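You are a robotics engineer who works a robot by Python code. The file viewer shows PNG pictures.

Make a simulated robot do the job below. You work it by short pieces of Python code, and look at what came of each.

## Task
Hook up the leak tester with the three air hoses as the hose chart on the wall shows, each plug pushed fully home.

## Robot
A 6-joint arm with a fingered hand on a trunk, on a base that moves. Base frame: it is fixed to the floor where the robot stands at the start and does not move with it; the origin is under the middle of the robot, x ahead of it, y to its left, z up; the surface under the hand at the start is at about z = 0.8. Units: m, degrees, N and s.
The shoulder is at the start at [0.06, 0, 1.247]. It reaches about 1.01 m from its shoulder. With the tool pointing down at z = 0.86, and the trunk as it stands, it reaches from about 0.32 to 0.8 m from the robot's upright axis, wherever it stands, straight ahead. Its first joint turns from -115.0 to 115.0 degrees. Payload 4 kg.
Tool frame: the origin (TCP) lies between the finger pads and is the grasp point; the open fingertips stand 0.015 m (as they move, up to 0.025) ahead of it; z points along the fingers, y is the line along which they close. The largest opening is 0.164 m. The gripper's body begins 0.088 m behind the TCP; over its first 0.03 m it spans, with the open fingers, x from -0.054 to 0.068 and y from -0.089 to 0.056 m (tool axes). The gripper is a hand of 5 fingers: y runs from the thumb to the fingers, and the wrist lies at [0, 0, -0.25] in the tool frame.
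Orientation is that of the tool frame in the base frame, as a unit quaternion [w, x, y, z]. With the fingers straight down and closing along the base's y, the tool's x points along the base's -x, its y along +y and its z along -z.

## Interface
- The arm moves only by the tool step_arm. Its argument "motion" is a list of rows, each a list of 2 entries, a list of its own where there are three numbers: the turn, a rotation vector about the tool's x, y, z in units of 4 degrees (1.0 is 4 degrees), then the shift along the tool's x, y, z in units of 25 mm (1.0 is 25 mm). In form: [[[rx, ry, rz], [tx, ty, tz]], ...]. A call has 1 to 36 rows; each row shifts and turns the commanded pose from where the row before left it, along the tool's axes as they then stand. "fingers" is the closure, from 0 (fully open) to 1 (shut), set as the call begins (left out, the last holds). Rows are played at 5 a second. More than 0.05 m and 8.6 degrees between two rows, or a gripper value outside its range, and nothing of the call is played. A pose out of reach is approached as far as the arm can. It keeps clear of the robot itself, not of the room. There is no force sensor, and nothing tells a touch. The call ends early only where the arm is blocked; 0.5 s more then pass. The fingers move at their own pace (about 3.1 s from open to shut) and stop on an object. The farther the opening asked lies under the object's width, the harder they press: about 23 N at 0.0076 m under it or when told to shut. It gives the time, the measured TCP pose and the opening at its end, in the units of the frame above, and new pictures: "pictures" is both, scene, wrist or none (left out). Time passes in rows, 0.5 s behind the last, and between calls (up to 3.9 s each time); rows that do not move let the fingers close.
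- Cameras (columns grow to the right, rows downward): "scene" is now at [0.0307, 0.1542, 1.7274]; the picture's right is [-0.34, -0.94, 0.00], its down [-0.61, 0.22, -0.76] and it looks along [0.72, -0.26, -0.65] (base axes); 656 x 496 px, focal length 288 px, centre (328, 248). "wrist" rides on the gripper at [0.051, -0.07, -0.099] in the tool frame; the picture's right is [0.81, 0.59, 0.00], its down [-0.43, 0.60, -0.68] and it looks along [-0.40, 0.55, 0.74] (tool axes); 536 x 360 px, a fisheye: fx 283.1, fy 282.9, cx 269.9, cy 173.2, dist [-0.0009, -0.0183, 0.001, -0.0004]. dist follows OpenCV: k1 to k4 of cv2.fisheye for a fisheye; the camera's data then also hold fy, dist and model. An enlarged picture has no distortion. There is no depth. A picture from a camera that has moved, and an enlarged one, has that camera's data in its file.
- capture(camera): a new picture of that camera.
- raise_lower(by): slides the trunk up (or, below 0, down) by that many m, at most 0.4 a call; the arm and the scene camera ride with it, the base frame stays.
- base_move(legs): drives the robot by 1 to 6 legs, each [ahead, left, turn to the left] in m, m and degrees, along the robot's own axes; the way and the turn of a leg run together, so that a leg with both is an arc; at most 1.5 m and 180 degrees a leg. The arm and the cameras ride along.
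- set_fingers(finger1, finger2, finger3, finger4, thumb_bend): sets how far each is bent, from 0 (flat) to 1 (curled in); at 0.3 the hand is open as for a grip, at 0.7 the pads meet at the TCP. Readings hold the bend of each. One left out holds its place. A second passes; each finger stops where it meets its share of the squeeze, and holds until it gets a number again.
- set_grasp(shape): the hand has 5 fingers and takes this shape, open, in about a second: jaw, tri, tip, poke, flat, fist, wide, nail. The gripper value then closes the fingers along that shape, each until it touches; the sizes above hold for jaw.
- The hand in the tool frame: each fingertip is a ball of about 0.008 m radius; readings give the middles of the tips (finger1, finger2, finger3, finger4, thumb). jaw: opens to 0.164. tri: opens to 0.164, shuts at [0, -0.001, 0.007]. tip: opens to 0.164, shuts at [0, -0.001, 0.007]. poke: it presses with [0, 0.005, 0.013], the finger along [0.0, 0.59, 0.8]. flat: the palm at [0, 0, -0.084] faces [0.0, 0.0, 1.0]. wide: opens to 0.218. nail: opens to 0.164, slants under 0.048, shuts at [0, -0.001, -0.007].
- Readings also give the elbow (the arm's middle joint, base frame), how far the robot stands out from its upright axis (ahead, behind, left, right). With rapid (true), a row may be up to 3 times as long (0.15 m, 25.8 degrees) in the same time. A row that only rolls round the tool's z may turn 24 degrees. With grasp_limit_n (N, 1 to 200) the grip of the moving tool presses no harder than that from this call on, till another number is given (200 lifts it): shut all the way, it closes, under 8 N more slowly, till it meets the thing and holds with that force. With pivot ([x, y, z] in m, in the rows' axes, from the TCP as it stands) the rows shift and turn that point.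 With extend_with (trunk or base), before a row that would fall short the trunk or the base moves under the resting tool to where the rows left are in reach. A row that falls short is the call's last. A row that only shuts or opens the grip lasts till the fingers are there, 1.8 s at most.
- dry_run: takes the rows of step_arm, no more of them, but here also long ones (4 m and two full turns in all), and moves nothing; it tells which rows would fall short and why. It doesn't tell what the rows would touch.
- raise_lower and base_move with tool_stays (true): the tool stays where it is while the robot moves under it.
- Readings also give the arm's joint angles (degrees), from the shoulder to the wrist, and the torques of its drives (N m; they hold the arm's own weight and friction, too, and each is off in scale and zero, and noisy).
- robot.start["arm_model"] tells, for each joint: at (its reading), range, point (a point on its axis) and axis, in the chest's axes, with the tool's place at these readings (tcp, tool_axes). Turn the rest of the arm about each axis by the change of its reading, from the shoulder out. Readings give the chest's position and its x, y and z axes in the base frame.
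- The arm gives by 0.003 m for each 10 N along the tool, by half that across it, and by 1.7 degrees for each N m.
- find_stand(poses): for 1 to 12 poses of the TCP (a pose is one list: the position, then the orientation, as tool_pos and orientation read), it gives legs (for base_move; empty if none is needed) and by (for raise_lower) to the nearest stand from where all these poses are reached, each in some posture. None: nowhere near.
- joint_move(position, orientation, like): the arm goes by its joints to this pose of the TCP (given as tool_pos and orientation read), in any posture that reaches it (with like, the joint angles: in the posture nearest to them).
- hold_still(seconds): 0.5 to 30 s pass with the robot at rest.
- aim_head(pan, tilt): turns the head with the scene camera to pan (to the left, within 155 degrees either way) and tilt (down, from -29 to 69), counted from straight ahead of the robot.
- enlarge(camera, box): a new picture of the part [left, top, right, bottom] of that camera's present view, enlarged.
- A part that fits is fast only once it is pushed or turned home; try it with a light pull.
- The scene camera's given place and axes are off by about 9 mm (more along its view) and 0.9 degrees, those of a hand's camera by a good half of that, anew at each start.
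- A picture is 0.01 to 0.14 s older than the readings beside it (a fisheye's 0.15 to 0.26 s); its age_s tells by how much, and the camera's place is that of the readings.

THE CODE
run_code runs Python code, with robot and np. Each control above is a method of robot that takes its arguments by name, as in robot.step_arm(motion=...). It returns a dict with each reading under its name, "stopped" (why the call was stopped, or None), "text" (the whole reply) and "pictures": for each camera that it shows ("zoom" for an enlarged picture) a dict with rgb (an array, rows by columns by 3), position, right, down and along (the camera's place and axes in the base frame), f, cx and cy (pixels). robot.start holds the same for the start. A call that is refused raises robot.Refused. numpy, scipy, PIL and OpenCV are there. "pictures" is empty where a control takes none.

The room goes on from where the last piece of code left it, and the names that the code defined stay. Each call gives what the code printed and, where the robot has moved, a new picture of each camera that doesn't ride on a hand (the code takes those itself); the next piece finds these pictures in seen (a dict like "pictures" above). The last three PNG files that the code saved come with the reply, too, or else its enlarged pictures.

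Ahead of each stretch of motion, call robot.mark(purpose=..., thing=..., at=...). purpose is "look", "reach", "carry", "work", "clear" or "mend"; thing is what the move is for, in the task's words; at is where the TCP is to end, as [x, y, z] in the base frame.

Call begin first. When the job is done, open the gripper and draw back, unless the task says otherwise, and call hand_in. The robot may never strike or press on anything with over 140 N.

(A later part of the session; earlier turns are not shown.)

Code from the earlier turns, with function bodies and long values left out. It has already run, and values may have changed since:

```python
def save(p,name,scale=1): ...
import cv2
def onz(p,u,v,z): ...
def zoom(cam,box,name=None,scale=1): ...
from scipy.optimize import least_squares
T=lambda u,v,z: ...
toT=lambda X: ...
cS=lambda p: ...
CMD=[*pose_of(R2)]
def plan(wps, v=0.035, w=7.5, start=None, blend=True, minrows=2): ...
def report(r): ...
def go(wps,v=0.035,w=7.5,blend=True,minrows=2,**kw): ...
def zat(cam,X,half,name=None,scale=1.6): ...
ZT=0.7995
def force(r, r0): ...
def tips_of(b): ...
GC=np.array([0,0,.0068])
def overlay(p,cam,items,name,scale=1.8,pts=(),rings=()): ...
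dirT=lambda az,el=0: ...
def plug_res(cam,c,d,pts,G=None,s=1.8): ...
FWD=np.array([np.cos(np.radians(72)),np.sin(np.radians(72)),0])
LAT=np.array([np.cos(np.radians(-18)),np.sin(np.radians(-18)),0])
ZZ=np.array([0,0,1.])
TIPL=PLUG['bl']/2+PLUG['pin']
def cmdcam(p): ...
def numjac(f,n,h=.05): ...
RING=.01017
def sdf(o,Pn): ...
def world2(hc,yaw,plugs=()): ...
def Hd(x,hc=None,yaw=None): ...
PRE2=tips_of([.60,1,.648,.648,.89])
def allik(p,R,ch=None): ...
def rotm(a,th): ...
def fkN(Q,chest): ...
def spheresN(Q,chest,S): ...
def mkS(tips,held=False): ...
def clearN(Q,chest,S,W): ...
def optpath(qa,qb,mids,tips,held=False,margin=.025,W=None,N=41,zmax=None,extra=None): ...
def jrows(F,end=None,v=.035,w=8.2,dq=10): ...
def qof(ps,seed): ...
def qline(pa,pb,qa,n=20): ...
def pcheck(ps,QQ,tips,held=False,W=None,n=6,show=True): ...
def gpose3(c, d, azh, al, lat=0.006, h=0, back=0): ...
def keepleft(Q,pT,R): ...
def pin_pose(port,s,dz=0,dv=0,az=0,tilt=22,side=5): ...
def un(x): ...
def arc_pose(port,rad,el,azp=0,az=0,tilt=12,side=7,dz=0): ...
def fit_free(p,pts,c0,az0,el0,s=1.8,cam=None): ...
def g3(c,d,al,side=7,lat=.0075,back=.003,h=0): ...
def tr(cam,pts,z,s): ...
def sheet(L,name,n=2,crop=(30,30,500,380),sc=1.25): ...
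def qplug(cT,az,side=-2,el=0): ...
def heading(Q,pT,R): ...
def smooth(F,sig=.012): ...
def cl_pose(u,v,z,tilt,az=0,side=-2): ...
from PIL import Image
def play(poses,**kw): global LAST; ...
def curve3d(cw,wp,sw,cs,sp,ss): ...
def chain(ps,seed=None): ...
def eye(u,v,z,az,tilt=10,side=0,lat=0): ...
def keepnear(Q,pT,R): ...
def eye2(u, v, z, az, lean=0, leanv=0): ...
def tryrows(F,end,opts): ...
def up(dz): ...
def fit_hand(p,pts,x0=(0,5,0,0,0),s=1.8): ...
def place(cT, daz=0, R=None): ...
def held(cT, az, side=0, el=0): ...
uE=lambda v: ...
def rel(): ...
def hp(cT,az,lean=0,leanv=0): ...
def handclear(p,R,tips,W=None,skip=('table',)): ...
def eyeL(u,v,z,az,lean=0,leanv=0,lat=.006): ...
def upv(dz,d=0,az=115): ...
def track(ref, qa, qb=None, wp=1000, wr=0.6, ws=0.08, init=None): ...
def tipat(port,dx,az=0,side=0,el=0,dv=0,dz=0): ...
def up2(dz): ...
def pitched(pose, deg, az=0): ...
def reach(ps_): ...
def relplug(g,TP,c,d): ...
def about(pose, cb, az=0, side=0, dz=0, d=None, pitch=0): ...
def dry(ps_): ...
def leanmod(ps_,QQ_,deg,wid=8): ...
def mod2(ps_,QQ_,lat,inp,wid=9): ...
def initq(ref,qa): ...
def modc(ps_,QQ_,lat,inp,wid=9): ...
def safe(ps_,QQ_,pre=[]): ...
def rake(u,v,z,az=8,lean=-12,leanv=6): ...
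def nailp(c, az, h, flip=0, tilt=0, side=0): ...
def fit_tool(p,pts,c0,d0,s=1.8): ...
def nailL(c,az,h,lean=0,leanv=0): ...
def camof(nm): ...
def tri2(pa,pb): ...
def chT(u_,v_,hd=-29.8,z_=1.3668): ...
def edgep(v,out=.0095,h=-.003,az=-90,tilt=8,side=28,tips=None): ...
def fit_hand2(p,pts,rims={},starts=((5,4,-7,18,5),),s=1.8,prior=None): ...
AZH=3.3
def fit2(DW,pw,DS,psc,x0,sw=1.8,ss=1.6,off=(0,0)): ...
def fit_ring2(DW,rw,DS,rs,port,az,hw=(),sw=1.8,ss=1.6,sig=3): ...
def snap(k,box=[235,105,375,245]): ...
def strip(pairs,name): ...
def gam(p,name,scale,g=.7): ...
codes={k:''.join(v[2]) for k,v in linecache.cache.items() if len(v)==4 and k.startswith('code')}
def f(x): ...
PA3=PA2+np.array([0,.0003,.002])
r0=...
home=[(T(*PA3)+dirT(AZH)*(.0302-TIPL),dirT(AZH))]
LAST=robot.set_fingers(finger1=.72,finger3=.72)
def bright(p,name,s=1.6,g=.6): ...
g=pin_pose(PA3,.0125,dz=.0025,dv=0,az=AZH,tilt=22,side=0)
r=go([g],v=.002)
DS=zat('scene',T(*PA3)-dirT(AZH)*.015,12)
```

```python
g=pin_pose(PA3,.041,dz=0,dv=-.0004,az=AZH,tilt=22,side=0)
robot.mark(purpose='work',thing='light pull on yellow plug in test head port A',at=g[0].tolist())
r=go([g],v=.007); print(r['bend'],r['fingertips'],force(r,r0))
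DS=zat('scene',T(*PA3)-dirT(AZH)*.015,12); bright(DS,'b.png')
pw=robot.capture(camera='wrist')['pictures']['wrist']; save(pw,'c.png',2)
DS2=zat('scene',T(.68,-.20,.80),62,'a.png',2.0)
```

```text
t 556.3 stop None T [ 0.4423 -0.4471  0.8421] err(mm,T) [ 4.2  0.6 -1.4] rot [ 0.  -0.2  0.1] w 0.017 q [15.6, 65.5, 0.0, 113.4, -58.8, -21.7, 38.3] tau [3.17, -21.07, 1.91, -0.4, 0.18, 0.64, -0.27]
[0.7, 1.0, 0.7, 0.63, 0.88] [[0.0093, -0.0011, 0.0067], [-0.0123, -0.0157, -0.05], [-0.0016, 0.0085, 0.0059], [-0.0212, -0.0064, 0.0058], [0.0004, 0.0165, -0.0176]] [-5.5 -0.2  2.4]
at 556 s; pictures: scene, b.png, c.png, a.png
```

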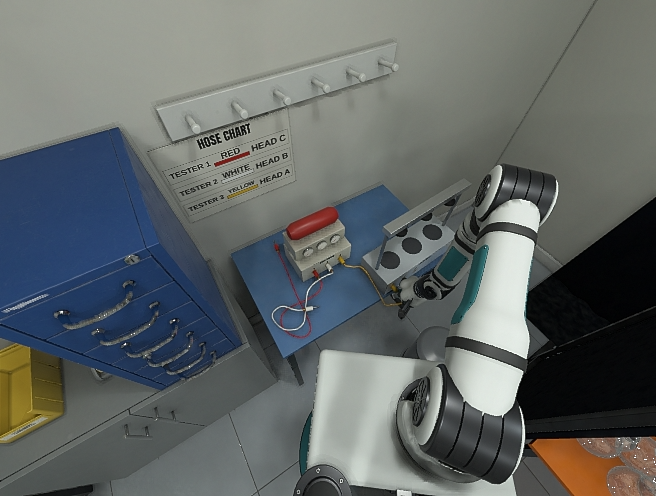

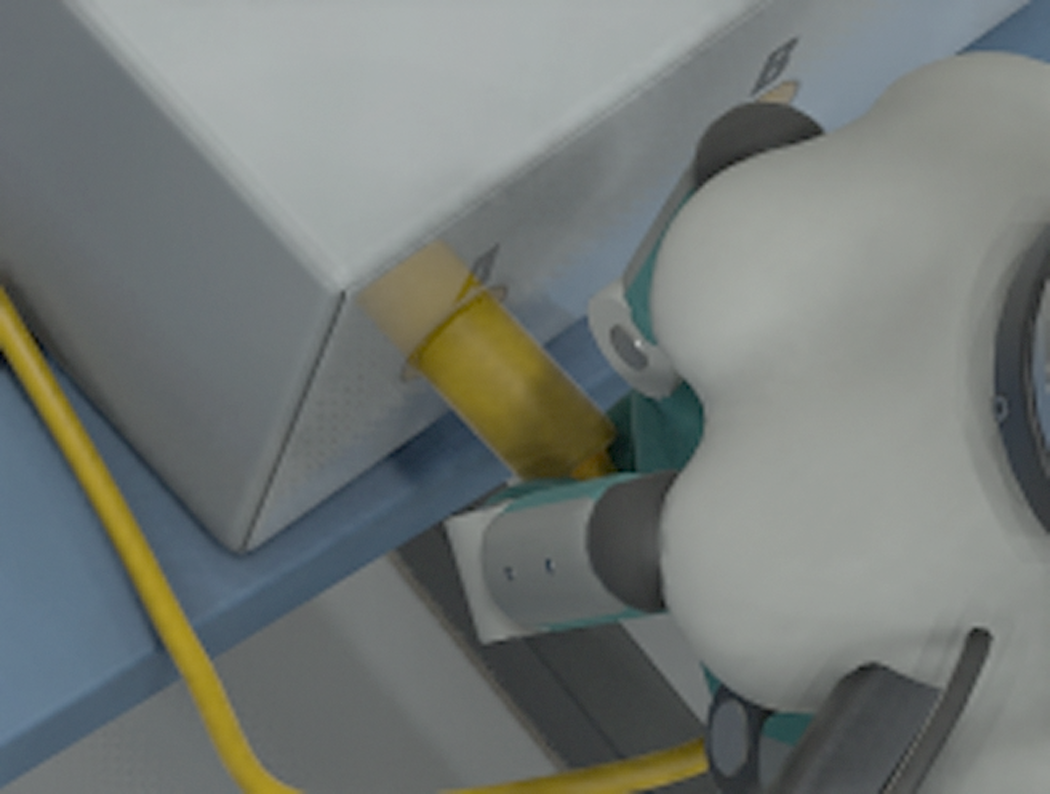

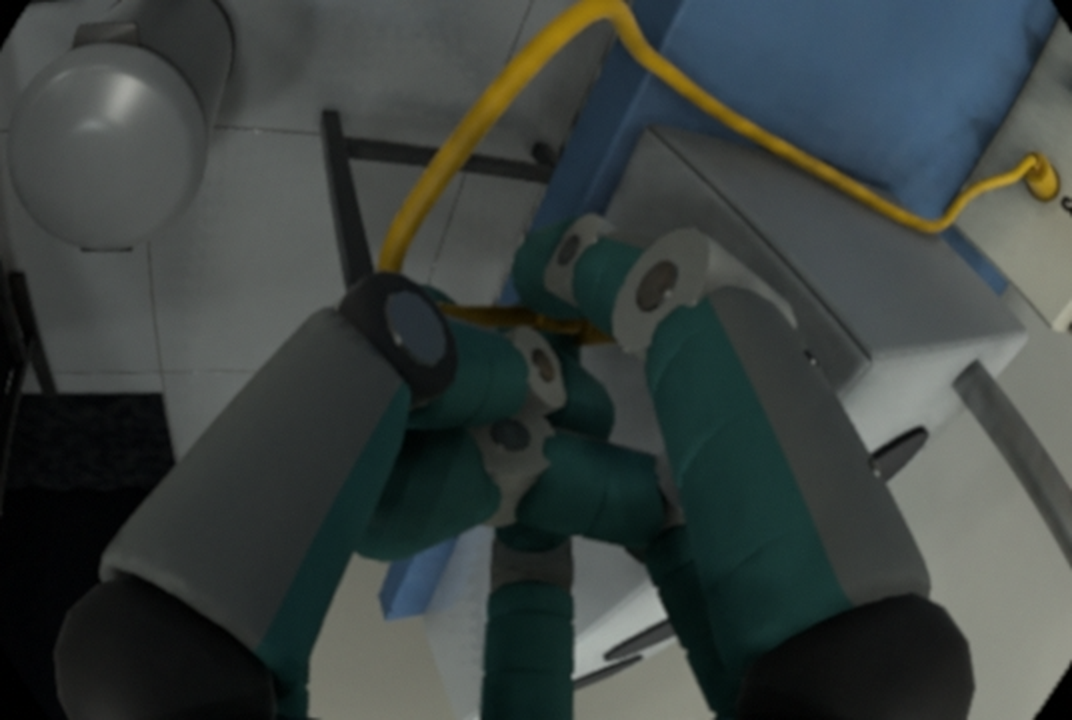

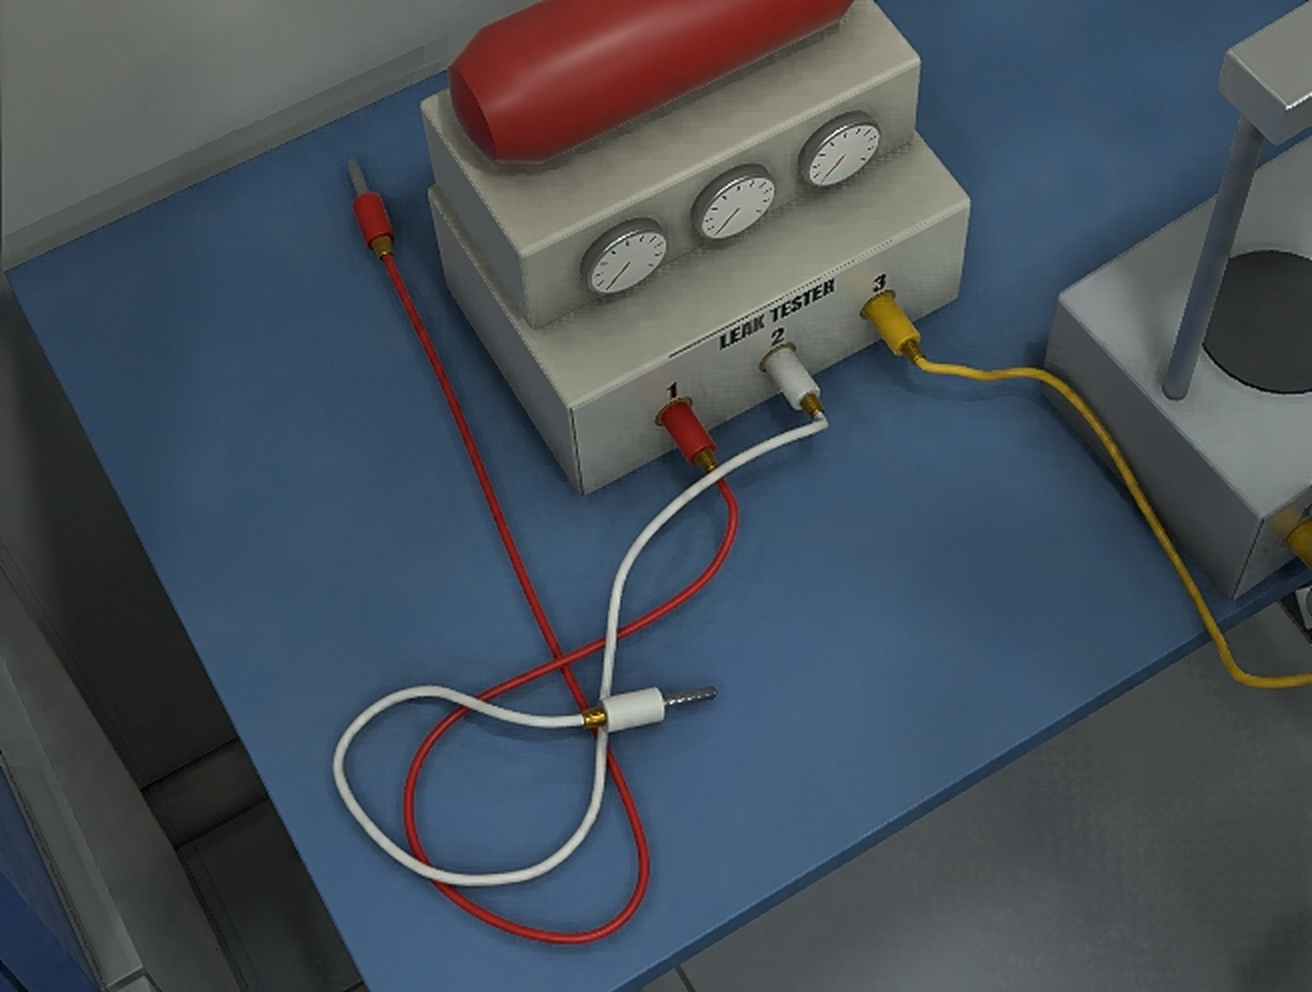

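```python
DS=zat('scene',T(.56,-.125,.81),12,'a.png',1.6)
print(GC,FWD,LAT,ZZ,TIPL)
```

```text
[0.     0.     0.0068] [0.309  0.9511 0.    ] [ 0.9511 -0.309   0.    ] [0. 0. 1.] 0.04357485168389571
at 556 s; pictures: a.png
```

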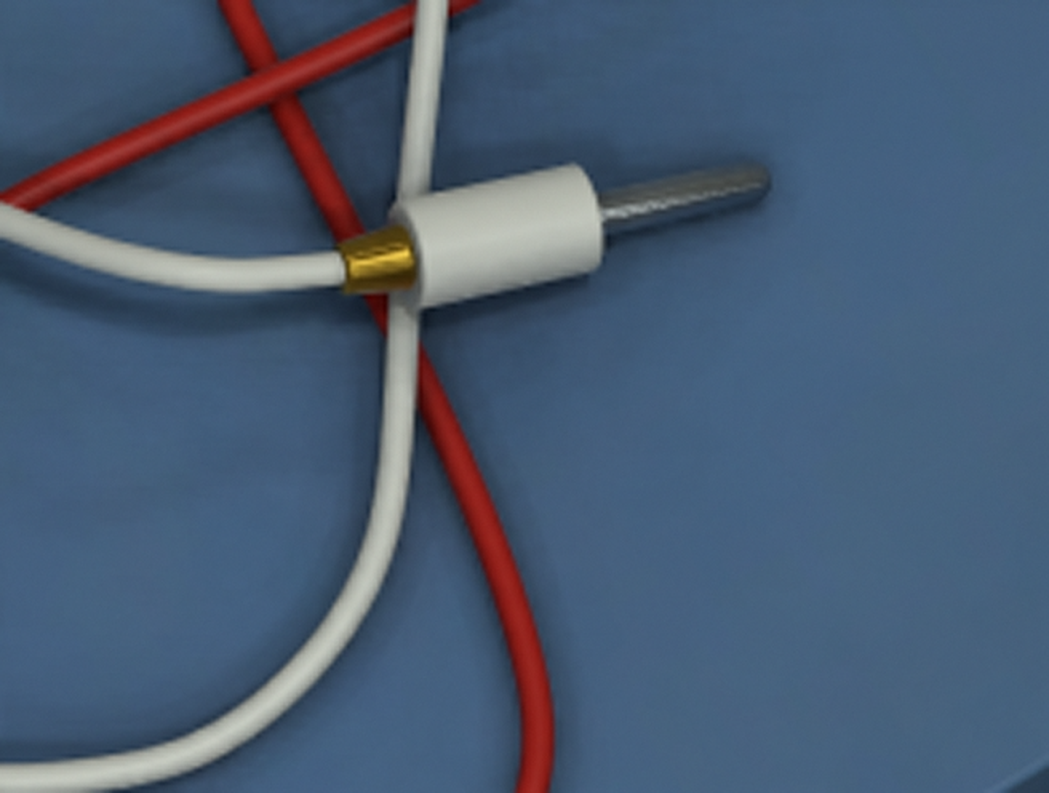

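```python
pts=dict(bar=[(402,201),(450,190),(510,177),(570,164),(592,180),(602,215),(602,255),(594,272),(540,283),(480,295),(425,307),(388,222)],pin=[(610,192),(680,177),(750,163),(771,183),(755,198),(690,214),(612,231)],fer=[(345,244),(375,235),(403,227),(345,292),(380,291),(405,288)])
cam=cS(DS)
def un(x): 
    d=dirT(x[2],x[3]); tip=T(x[0]/1000,x[1]/1000,ZT+.0033); return tip-d*(TIPL-.003),d
f=lambda x:np.array(plug_res(cam,*un(x),pts,s=1.6))
sol=least_squares(f,[560,-170,-85,-13],jac=numjac(f,4),loss='soft_l1'); J=sol.jac
print(sol.x.round(1),np.sqrt(np.diag(np.linalg.inv(J.T@J))).round(1),np.abs(sol.fun).max()); cWb,dWb=un(sol.x); print(toT(cWb)-[0,0,ZT])
overlay(DS,cam,[(cWb,dWb)],'a.png',scale=1.6)
cam2=cS(DS2)
def trace(pp,zs):
    P=np.array([toT(onz(cam2,(u+.5)/2-.5,(v+.5)/2-.5,ZT+z)) for (u,v),z in zip(pp,zs)]); return P,np.linalg.norm(np.diff(P,axis=0),axis=1).sum()
wp=[(822,418),(815,428),(760,447),(700,486),(650,530),(620,585),(607,670),(598,790),(560,855),(480,881),(420,866),(360,820),(338,765),(370,710),(430,691),(500,712),(545,722),(582,720)]
Wh,Lw=trace(wp,[.038,.036,.032,.028,.022,.016,.01,.008,.008,.008,.008,.004,.003,.004,.008,.014,.018,.02]); print(Wh.round(3),Lw)
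rp=[(716,472),(733,515),(720,565),(670,608),(560,662),(470,703),(420,760),(408,815),(440,885),(510,926),(580,939),(630,910),(645,860),(610,765),(560,655),(500,520),(440,380),(386,258)]
Rh,Lr=trace(rp,[.038,.033,.025,.015,.008,.003]+[.003]*11+[.007]); print(Rh.round(3),Lr)
```

```text
[ 575.4 -170.6 -101.2  -16.9] [0.2 0.3 0.5 1. ] 2.78083188737792
[ 0.583  -0.1325  0.0151]
[[ 0.658 -0.284  0.838]
 [ 0.656 -0.279  0.835]
 [ 0.663 -0.251  0.832]
 [ 0.661 -0.216  0.828]
 [ 0.656 -0.185  0.821]
 [ 0.641 -0.159  0.816]
 [ 0.609 -0.133  0.809]
 [ 0.56  -0.101  0.808]
 [ 0.543 -0.072  0.808]
 [ 0.551 -0.035  0.808]
 [ 0.571 -0.016  0.808]
 [ 0.606 -0.002  0.804]
 [ 0.636 -0.005  0.802]
 [ 0.652 -0.03   0.804]
 [ 0.644 -0.057  0.808]
 [ 0.615 -0.08   0.813]
 [ 0.598 -0.095  0.817]
 [ 0.589 -0.11   0.82 ]] 0.5361806345967531
[[ 0.659 -0.224  0.838]
 [ 0.637 -0.22   0.832]
 [ 0.621 -0.203  0.824]
 [ 0.618 -0.174  0.814]
 [ 0.625 -0.117  0.808]
 [ 0.631 -0.071  0.802]
 [ 0.618 -0.038  0.802]
 [ 0.597 -0.022  0.802]
 [ 0.56  -0.02   0.802]
 [ 0.528 -0.038  0.802]
 [ 0.506 -0.061  0.802]
 [ 0.506 -0.087  0.802]
 [ 0.522 -0.104  0.802]
 [ 0.569 -0.112  0.802]
 [ 0.63  -0.119  0.802]
 [ 0.708 -0.128  0.802]
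 [ 0.796 -0.14   0.802]
 [ 0.875 -0.149  0.806]] 0.7560632991348342
at 556 s; pictures: a.png
```

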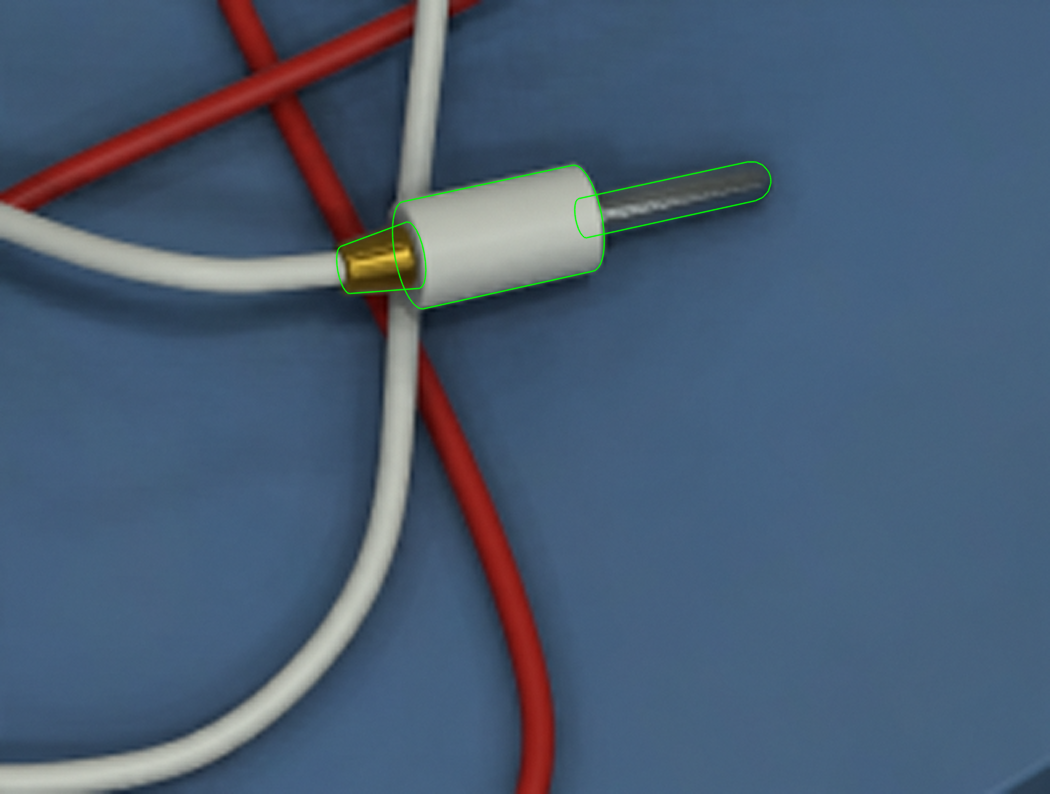

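```python
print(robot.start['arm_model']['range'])
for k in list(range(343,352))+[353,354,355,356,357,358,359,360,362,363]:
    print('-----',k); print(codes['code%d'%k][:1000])
cT=toT(cWb); 
for tl,sd in[(0,0),(8,0),(0,8),(0,-8),(0,15),(8,10)]:
    print(tl,sd,allik(*eye(cT[0],cT[1],ZT+.009,-109,tilt=tl,side=sd)))
```

```text
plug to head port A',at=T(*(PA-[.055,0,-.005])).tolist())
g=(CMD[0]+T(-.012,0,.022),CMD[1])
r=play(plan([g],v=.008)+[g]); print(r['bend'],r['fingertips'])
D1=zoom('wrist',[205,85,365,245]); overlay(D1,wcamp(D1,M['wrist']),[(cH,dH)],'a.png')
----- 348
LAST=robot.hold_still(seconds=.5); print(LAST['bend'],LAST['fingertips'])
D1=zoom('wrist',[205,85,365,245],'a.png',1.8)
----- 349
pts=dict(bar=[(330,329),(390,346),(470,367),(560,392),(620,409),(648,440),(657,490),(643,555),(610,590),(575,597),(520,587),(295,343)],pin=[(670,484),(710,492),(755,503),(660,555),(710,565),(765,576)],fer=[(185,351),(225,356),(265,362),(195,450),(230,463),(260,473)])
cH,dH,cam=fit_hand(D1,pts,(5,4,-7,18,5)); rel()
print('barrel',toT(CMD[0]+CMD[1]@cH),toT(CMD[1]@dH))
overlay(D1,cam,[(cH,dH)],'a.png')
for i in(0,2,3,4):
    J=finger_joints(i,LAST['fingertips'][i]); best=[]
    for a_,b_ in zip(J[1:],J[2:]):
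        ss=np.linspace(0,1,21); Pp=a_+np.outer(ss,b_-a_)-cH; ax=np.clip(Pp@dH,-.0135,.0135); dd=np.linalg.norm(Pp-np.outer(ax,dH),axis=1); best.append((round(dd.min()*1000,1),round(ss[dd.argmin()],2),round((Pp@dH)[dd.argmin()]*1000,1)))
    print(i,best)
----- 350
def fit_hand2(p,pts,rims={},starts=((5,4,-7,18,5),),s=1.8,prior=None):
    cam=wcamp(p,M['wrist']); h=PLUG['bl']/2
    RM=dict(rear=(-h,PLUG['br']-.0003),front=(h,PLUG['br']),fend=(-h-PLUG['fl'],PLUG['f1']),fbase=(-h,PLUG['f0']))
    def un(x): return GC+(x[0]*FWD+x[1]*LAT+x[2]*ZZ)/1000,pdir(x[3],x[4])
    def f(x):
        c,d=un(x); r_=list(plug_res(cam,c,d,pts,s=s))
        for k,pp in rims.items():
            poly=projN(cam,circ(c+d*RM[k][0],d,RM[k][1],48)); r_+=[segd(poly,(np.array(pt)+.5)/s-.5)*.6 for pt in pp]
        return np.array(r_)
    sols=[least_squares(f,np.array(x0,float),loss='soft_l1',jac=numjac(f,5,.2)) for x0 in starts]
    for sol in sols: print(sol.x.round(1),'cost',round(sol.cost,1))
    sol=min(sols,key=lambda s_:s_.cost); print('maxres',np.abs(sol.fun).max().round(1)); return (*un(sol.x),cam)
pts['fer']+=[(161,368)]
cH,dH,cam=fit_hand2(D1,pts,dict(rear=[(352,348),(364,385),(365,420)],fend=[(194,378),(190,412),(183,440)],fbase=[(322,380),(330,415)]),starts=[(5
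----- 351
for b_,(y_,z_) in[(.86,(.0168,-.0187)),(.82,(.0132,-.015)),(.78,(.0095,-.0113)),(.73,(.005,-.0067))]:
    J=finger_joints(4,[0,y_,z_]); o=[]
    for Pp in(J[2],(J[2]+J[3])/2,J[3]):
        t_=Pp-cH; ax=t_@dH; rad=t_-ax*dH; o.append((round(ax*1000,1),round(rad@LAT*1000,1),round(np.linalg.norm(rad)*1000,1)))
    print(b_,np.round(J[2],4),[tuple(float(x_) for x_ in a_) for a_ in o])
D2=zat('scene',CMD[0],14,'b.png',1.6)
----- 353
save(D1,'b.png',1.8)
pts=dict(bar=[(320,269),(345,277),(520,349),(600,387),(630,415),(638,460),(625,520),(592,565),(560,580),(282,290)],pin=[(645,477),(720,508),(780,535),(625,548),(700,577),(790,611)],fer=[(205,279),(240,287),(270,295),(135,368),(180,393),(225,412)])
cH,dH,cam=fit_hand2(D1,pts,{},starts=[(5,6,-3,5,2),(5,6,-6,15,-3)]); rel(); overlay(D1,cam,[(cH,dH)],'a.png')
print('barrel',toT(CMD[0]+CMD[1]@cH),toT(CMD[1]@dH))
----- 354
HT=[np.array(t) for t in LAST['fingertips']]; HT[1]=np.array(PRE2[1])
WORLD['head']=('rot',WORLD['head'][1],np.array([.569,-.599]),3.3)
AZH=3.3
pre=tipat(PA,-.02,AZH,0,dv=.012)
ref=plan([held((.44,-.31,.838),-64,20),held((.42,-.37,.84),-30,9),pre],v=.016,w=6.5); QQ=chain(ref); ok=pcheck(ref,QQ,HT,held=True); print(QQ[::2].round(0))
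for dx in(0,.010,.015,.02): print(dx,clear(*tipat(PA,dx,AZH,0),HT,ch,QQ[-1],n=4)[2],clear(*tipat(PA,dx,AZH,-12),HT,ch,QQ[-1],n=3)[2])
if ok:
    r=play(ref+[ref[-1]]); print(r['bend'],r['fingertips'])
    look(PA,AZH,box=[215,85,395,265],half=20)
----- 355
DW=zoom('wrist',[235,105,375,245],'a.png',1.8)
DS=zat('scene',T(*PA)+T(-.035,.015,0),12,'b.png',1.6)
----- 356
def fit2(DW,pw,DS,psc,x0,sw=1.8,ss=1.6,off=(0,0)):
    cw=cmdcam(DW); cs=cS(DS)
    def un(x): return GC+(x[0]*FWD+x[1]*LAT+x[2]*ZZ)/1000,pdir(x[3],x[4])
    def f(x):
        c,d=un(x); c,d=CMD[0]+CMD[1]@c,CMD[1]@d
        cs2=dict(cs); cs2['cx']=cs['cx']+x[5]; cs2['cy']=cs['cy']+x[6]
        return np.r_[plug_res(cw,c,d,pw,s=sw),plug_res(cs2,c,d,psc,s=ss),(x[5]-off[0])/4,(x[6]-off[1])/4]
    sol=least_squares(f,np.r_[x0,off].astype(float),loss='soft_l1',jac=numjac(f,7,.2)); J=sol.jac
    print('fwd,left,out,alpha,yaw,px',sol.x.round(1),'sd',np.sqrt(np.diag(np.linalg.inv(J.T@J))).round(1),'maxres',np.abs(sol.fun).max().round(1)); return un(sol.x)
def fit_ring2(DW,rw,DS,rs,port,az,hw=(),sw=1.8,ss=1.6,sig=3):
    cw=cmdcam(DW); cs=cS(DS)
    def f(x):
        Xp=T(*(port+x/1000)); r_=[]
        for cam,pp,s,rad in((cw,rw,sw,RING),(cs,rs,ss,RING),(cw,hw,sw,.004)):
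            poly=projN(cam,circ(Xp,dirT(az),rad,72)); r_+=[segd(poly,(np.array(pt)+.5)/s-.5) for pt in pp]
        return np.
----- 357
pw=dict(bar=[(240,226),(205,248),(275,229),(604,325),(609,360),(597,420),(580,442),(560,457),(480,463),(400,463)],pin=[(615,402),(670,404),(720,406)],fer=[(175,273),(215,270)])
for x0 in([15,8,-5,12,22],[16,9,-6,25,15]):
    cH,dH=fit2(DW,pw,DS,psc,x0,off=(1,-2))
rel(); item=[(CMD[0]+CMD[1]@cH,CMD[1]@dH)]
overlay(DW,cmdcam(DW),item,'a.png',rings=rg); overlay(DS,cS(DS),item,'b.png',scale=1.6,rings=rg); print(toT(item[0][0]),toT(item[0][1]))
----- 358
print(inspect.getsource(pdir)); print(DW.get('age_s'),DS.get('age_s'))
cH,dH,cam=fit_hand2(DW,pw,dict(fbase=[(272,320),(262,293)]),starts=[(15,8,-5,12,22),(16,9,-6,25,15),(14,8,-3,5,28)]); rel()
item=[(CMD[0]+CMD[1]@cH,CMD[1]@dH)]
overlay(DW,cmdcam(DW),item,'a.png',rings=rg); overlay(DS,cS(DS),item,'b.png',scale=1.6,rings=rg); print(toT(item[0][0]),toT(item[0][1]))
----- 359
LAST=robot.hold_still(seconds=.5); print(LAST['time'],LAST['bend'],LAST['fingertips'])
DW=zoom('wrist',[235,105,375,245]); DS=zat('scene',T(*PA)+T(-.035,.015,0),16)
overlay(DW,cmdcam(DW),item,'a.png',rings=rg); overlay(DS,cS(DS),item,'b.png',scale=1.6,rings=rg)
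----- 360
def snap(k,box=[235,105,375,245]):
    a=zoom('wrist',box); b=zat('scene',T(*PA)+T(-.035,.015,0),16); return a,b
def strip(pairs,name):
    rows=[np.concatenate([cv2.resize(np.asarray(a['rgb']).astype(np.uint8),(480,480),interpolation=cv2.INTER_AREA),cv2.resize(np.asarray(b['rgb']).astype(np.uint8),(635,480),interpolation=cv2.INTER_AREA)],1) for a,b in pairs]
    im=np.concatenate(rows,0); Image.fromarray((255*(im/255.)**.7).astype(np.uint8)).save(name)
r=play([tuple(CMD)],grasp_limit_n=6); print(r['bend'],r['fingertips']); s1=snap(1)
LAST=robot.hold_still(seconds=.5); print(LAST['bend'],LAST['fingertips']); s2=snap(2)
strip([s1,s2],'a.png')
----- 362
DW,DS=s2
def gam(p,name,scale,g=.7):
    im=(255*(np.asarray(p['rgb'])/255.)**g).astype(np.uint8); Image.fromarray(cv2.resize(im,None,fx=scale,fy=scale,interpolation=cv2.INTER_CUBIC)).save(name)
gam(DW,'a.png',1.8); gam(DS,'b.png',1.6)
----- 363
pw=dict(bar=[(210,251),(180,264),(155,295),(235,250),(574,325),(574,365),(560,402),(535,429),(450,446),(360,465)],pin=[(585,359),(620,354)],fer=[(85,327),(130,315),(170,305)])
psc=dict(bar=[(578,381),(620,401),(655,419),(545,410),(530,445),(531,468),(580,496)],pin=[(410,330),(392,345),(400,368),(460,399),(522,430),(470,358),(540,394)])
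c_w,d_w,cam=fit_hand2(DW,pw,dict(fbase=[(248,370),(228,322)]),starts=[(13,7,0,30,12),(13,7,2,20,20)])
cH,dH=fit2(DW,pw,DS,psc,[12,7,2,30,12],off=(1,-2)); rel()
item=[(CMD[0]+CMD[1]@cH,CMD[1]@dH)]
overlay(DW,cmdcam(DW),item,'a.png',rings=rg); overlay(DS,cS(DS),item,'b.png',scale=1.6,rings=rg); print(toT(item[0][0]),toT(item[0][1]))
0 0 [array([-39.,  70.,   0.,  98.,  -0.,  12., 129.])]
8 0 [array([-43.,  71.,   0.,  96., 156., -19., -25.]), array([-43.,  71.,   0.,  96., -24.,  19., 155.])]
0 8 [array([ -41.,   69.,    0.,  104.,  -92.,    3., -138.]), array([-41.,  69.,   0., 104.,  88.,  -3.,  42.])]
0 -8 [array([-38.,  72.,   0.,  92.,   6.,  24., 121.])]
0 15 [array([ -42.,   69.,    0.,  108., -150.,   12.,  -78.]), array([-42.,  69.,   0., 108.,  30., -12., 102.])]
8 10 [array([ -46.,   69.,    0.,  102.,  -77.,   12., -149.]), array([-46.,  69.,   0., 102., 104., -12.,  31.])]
at 556 s; pictures: none, as the robot has not moved
```

```python
dv_=np.array([.0,0,0])
OPN=[np.array(t) for t in tips_of([.585,1,.655,.63,.89])]; OPN[1]=np.array(PRE2[1]); OPN[4]=np.array([0,.0165,-.0176])
AZW=-109
def wgrip(c,d,az,lat=.010,ax=.004,z=ZT+.0088,tilt=0,side=0):
    p=toT(c+d*ax); return eye(p[0],p[1],z,az,tilt=tilt,side=side,lat=lat)
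hov=wgrip(cWb,dWb,AZW,lat=.0125,z=ZT+.042)
p0_=tuple(CMD)
wps=[(p0_[0]+T(-.008,-.001,.022),p0_[1]),(p0_[0]+T(-.012,.02,.055),p0_[1]),eye(.465,-.32,.90,-35,tilt=12,side=10),eye(.53,-.20,.89,-80,tilt=3,side=6),eye(.572,-.14,.868,-105,tilt=0,side=0),hov]
ref=plan(wps,v=.028,w=7.5); qa=np.array(LAST['joint angles']); qb=qof(hov,[-39,70,0,98,0,12,129]); print(len(ref),qb.round(0))
init=np.linspace(qa,qb,len(ref)+1)[1:]
ps,QQ=track(ref,qa,qb,init=init); print(QQ[::2].round(0))
ok=pcheck(ps,QQ,OPN)
ps2=safe(ps,QQ)
```

```text
19 [-39.  64.   0. 104.  -0.  12. 129.]
max pos err mm 0.0 max rot err 1.1
[[ 16.  64.   0. 115. -59. -21.  38.]
 [ 15.  57.   0. 122. -58. -21.  38.]
 [  7.  54.   0. 127. -47. -20.  44.]
 [ -3.  52.   0. 129. -35. -17.  52.]
 [-13.  52.   0. 128. -23. -14.  63.]
 [-21.  53.   0. 126. -13.  -9.  77.]
 [-28.  53.   0. 122.  -7.  -2.  93.]
 [-34.  56.   0. 115.  -4.   5. 109.]
 [-38.  60.   0. 107.   0.  12. 123.]
 [-39.  64.   0. 104.  -0.  12. 129.]]
19 rows [('f3/head', (32, 4)), ('f4/table', (34, 18)), ('f1/tlow', (65, 17)), ('f3/discA', (71, 0)), ('f1/plug1', (73, 18)), ('cam/tup', (87, 17))]
qmin [-39.  52.   0. 104. -59. -21.  38.] qmax [ 16.  64.   0. 129.   1.  12. 129.]
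[[0.435, -0.448, 0.851], [0.433, -0.409, 0.9], [0.459, -0.331, 0.906], [0.491, -0.269, 0.902], [0.524, -0.21, 0.897], [0.56, -0.157, 0.881], [0.57, -0.132, 0.848]]
every row is in reach
crossing (2, [0, 0.25, 0.5, 0.75])
at 556 s; pictures: scene
```

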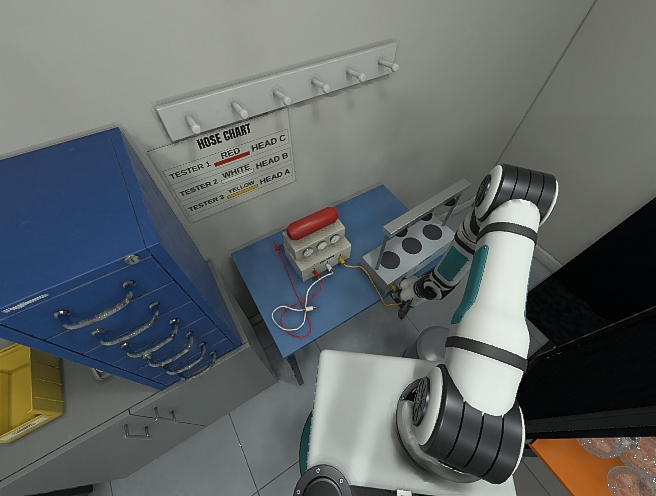

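```python
robot.mark(purpose='clear',thing='yellow plug in test head port A',at=ps2[3][0].tolist())
LAST=robot.set_fingers(finger1=.585,finger3=.65); print(LAST['bend'])
DW=zoom('wrist',[235,105,375,245]); overlay(DW,cmdcam(DW),home,'c.png',rings=[(T(*PA3),dirT(AZH),RING)])
robot.mark(purpose='reach',thing='free plug of the white hose',at=hov[0].tolist())
r=play(ps2)
LAST=robot.set_fingers(finger3=.69,finger4=.69); print(LAST['bend'],LAST['fingertips']); report(LAST)
DW=zoom('wrist',[175,35,375,235]); overlay(DW,cmdcam(DW),[(cWb,dWb)],'a.png')
DS=zat('scene',T(*PA3)-dirT(AZH)*.015,20); bright(DS,'b.png')
```

```text
[0.61, 1.0, 0.65, 0.63, 0.89]
t 561.8 stop None T [ 0.5719 -0.132   0.8475] err(mm,T) [ 1.5  0.2 -0.8] rot [-0.1  0.  -0. ] w 0.0336 q [-39.2, 63.8, 0.0, 104.6, -0.4, 11.5, 128.9] tau [1.27, -22.54, 1.93, -4.26, 0.22, 0.16, -0.28]
[0.58, 1.0, 0.69, 0.68, 0.88] [[0.0309, -0.0105, 0.007], [-0.013, -0.0159, -0.0504], [-0.0054, 0.0089, 0.0063], [-0.0092, -0.0038, 0.0073], [0.0, 0.0171, -0.0194]]
t 563.1 stop None T [ 0.5724 -0.1321  0.8472] err(mm,T) [ 2.   0.1 -1.1] rot [-0.1  0.  -0. ] w 0.0335 q [-39.2, 63.8, 0.0, 104.5, -0.4, 11.5, 128.8] tau [1.26, -23.03, 1.99, -3.94, 0.13, 0.12, -0.25]
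at 563 s; pictures: scene, c.png, a.png, b.png
```

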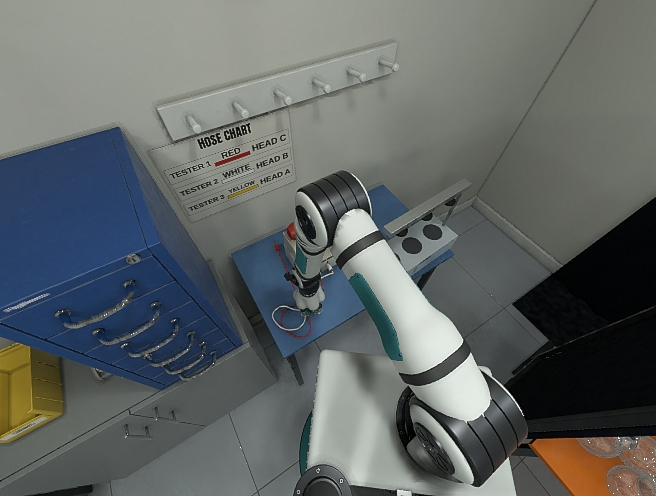

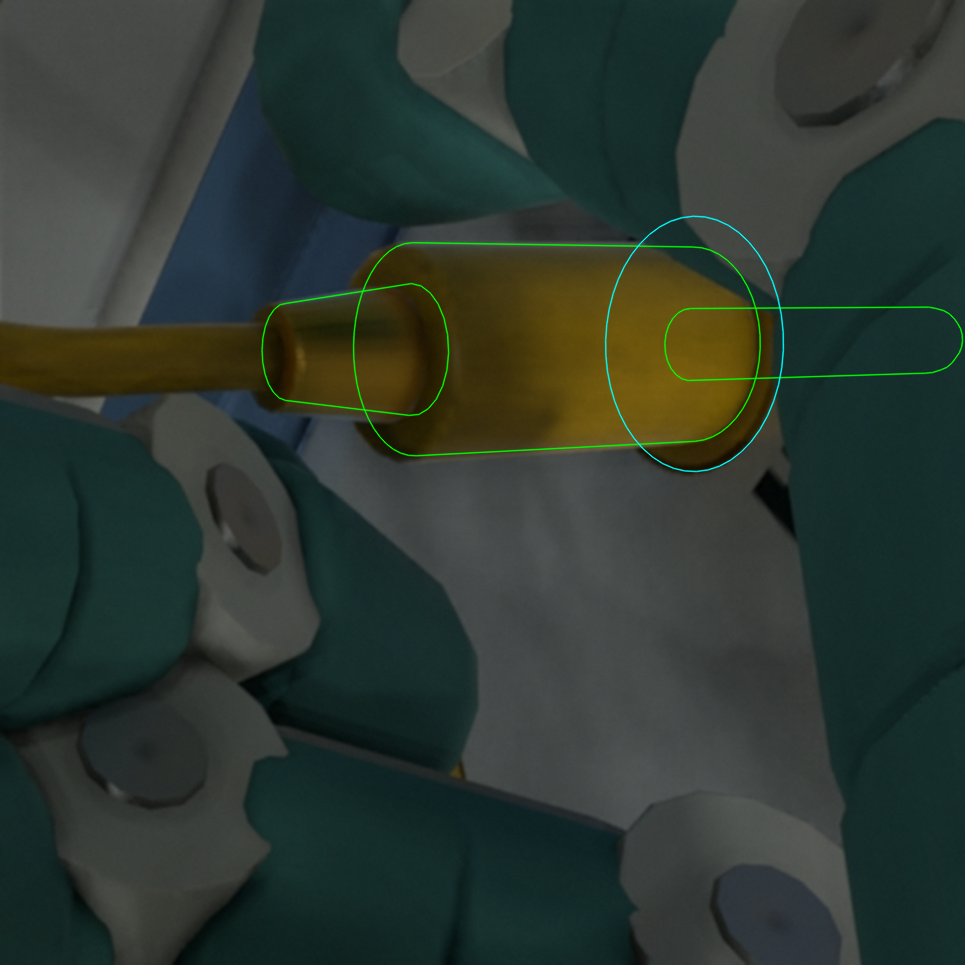

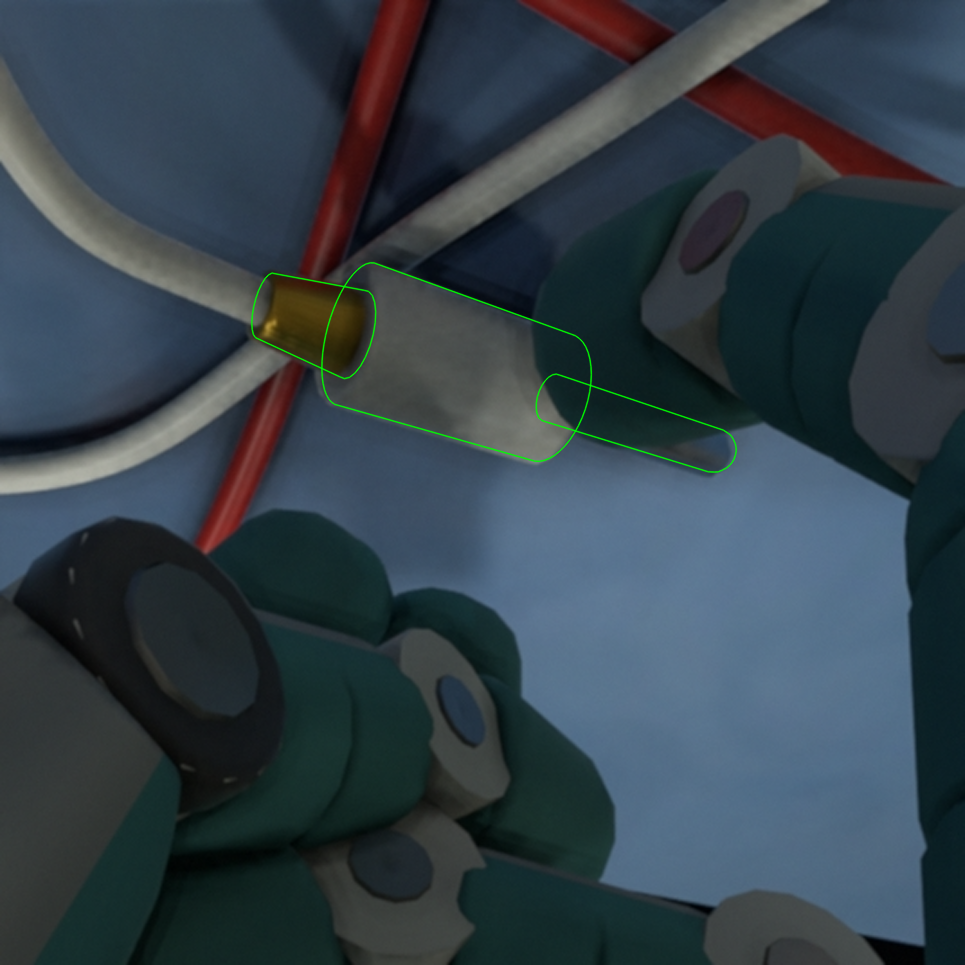

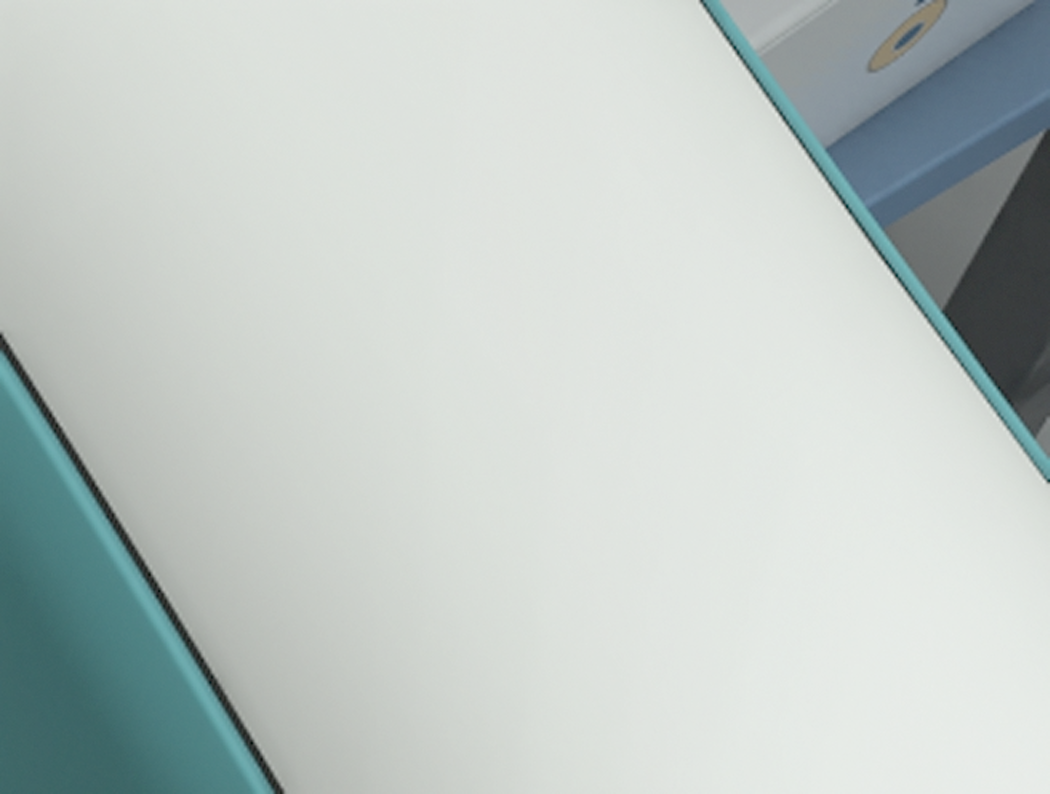

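```python
cam=cmdcam(DW)
H1=np.array([onz(cam,(u+.5)/1.8-.5,(v+.5)/1.8-.5,ZT+z) for u,v,z in[(390,252,.0085),(480,193,.009),(570,138,.009),(660,80,.009),(760,18,.010)]])
H2=np.array([onz(cam,(u+.5)/1.8-.5,(v+.5)/1.8-.5,ZT+z) for u,v,z in[(260,363,.008),(170,428,.007),(80,468,.006)]])
H3=np.array([onz(cam,(u+.5)/1.8-.5,(v+.5)/1.8-.5,ZT+.003) for u,v in[(400,20),(320,260),(280,390),(225,520)]])
dh=dirT(-101); lf=dirT(-11)
for Hh in(H1,H2,H3): print([(round((p-cWb)@dh*1000,1),round((p-cWb)@lf*1000,1)) for p in Hh])
TPo=[np.array(t) for t in LAST['fingertips']]
for ax in(.004,.006):
  for lat in(.0125,.009):
    g=wgrip(cWb,dWb,AZW,lat=lat,ax=ax)
    print(ax,lat,[(round((g[0]+g[1]@TPo[i]-cWb)@dh*1000,1),round((g[0]+g[1]@TPo[i]-cWb)@lf*1000,1),round((g[0]+g[1]@TPo[i])[2]*1000-ZT*1000,1)) for i in(0,2,3)])
```

```text
[(np.float64(-11.7), np.float64(5.9)), (np.float64(-6.0), np.float64(16.6)), (np.float64(-0.4), np.float64(26.1)), (np.float64(4.7), np.float64(35.3)), (np.float64(9.8), np.float64(44.8))]
[(np.float64(-19.4), np.float64(-14.0)), (np.float64(-26.0), np.float64(-28.4)), (np.float64(-34.4), np.float64(-40.3))]
[(np.float64(-20.7), np.float64(26.3)), (np.float64(-17.7), np.float64(-1.0)), (np.float64(-15.3), np.float64(-19.1)), (np.float64(-14.3), np.float64(-41.4))]
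0.004 0.0125 [(np.float64(6.2), np.float64(20.0), np.float64(8.6)), (np.float64(7.7), np.float64(-21.1), np.float64(9.3)), (np.float64(-5.4), np.float64(-19.0), np.float64(8.3))]
0.004 0.009 [(np.float64(6.7), np.float64(23.4), np.float64(8.6)), (np.float64(8.2), np.float64(-17.7), np.float64(9.3)), (np.float64(-4.9), np.float64(-15.5), np.float64(8.3))]
0.006 0.0125 [(np.float64(8.1), np.float64(20.0), np.float64(8.6)), (np.float64(9.6), np.float64(-21.2), np.float64(9.3)), (np.float64(-3.4), np.float64(-19.0), np.float64(8.3))]
0.006 0.009 [(np.float64(8.6), np.float64(23.4), np.float64(8.6)), (np.float64(10.1), np.float64(-17.7), np.float64(9.3)), (np.float64(-3.0), np.float64(-15.5), np.float64(8.3))]
at 563 s; pictures: none, as the robot has not moved
```

```python
AZW=-107
g1=wgrip(cWb,dWb,AZW,lat=.012,ax=.0065,z=ZT+.018); g2=wgrip(cWb,dWb,AZW,lat=.0115,ax=.0065,z=ZT+.011); g=wgrip(cWb,dWb,AZW,lat=.0095,ax=.0045,z=ZT+.0092)
r0=LAST
robot.mark(purpose='reach',thing='free plug of the white hose',at=g[0].tolist())
ps=plan([g1,g2],v=.007)+plan([g],v=.002,start=g2)
r=play(ps); print(force(r,r0),r['fingertips'])
D0=zoom('wrist',[205,65,385,245]); overlay(D0,cmdcam(D0),[(cWb,dWb)],'b.png')
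```

```text
t 565.6 stop None T [ 0.5741 -0.1339  0.8162] err(mm,T) [1.1 0.1 0.7] rot [ 0.  0. -0.] w 0.0328 q [-38.9, 68.9, 0.0, 100.5, 0.1, 10.4, 126.3] tau [0.63, -22.52, 2.01, -3.54, 0.12, -0.05, -0.26]
[ 0.3  1.3 -2. ] [[0.0311, -0.0086, 0.007], [-0.013, -0.0169, -0.0512], [-0.006, 0.0093, 0.0061], [-0.0092, -0.0038, 0.0073], [0.0, 0.0171, -0.0194]]
at 566 s; pictures: scene, b.png
```

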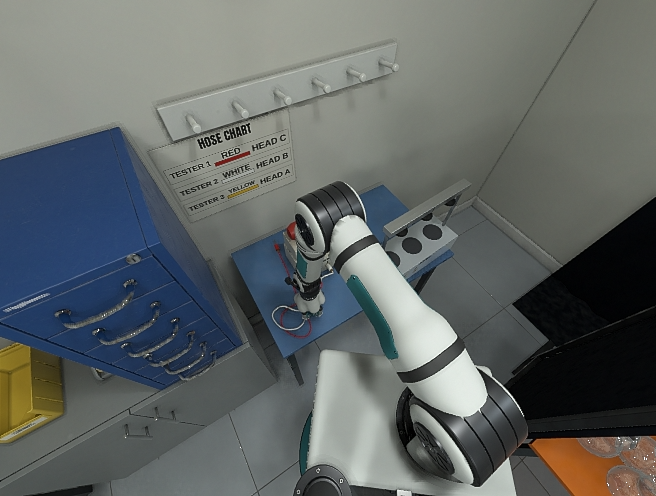

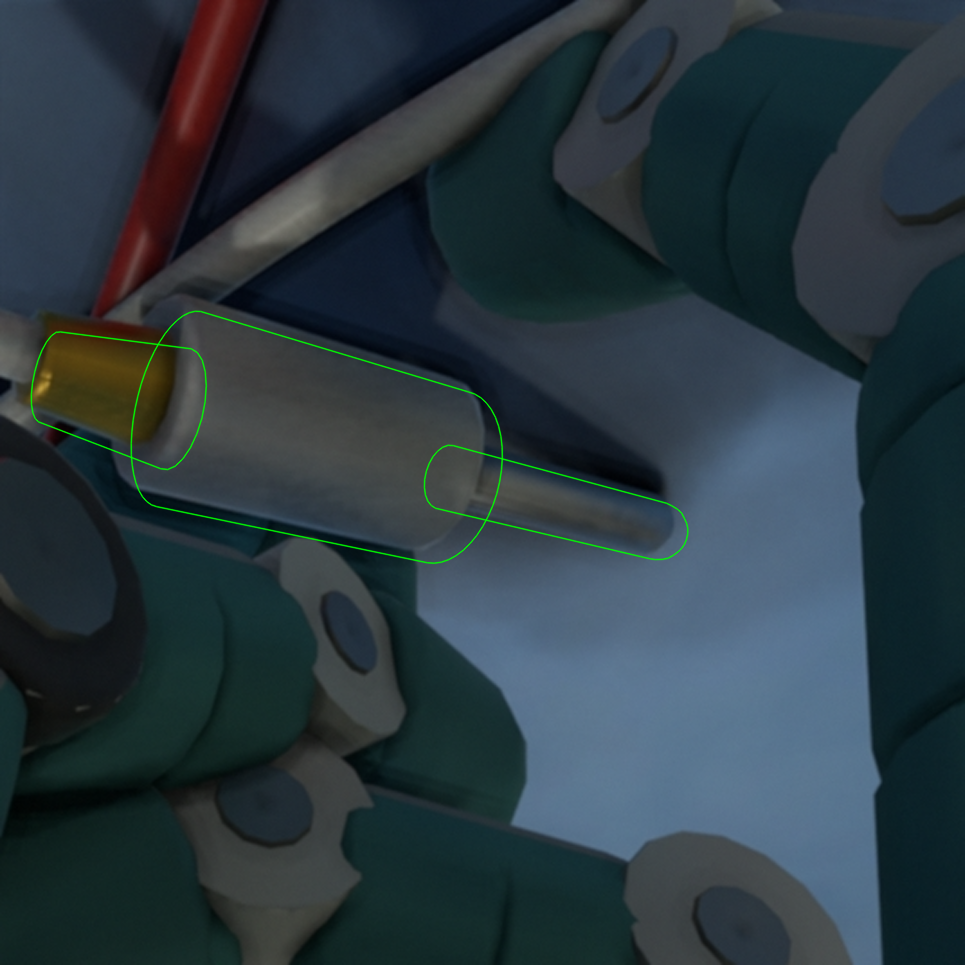

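```python
g=wgrip(cWb,dWb,AZW,lat=.0095,ax=.0038,z=ZT+.0074)
r=play([g]); print(force(r,r0),r['fingertips'])
LAST=robot.set_fingers(finger1=.662); print(LAST['bend'],LAST['fingertips'])
LAST=robot.hold_still(seconds=.5); print(LAST['bend'],LAST['fingertips']); report(LAST); print(force(LAST,r0))
D1=zoom('wrist',[205,85,365,245],'a.png',1.8)
```

```text
t 566.3 stop None T [ 0.5742 -0.1325  0.8158] err(mm,T) [1.  0.8 2.1] rot [ 0.  0. -0.] w 0.0338 q [-39.0, 69.0, 0.0, 100.3, 0.2, 10.6, 126.2] tau [1.1, -21.12, 1.97, -4.12, 0.09, -0.2, -0.21]
[ 1.3  0.3 -5.7] [[0.0308, -0.01, 0.0069], [-0.013, -0.0169, -0.0512], [-0.005, 0.0098, 0.0065], [-0.0097, -0.0034, 0.0073], [-0.0002, 0.018, -0.0192]]
[0.64, 1.0, 0.68, 0.68, 0.88] [[0.0185, -0.0059, 0.0078], [-0.0125, -0.0145, -0.0499], [-0.0073, 0.0102, 0.007], [-0.0106, -0.0034, 0.007], [-0.0002, 0.018, -0.0192]]
[0.65, 1.0, 0.68, 0.68, 0.86] [[0.0153, -0.0063, 0.007], [-0.0129, -0.0174, -0.0504], [-0.0063, 0.0083, 0.0073], [-0.0096, -0.0035, 0.0076], [-0.0003, 0.0167, -0.0192]]
t 568.3 stop None T [ 0.5749 -0.1326  0.8157] err(mm,T) [1.7 0.7 2. ] rot [ 0.  -0.3 -0. ] w 0.0232 q [-39.1, 68.9, 0.0, 100.4, 0.0, 10.3, 126.4] tau [1.84, -18.94, 1.94, -2.64, 0.15, 0.44, -0.29]
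[-1.  -1.2 -7.5]
at 568 s; pictures: scene, a.png
```

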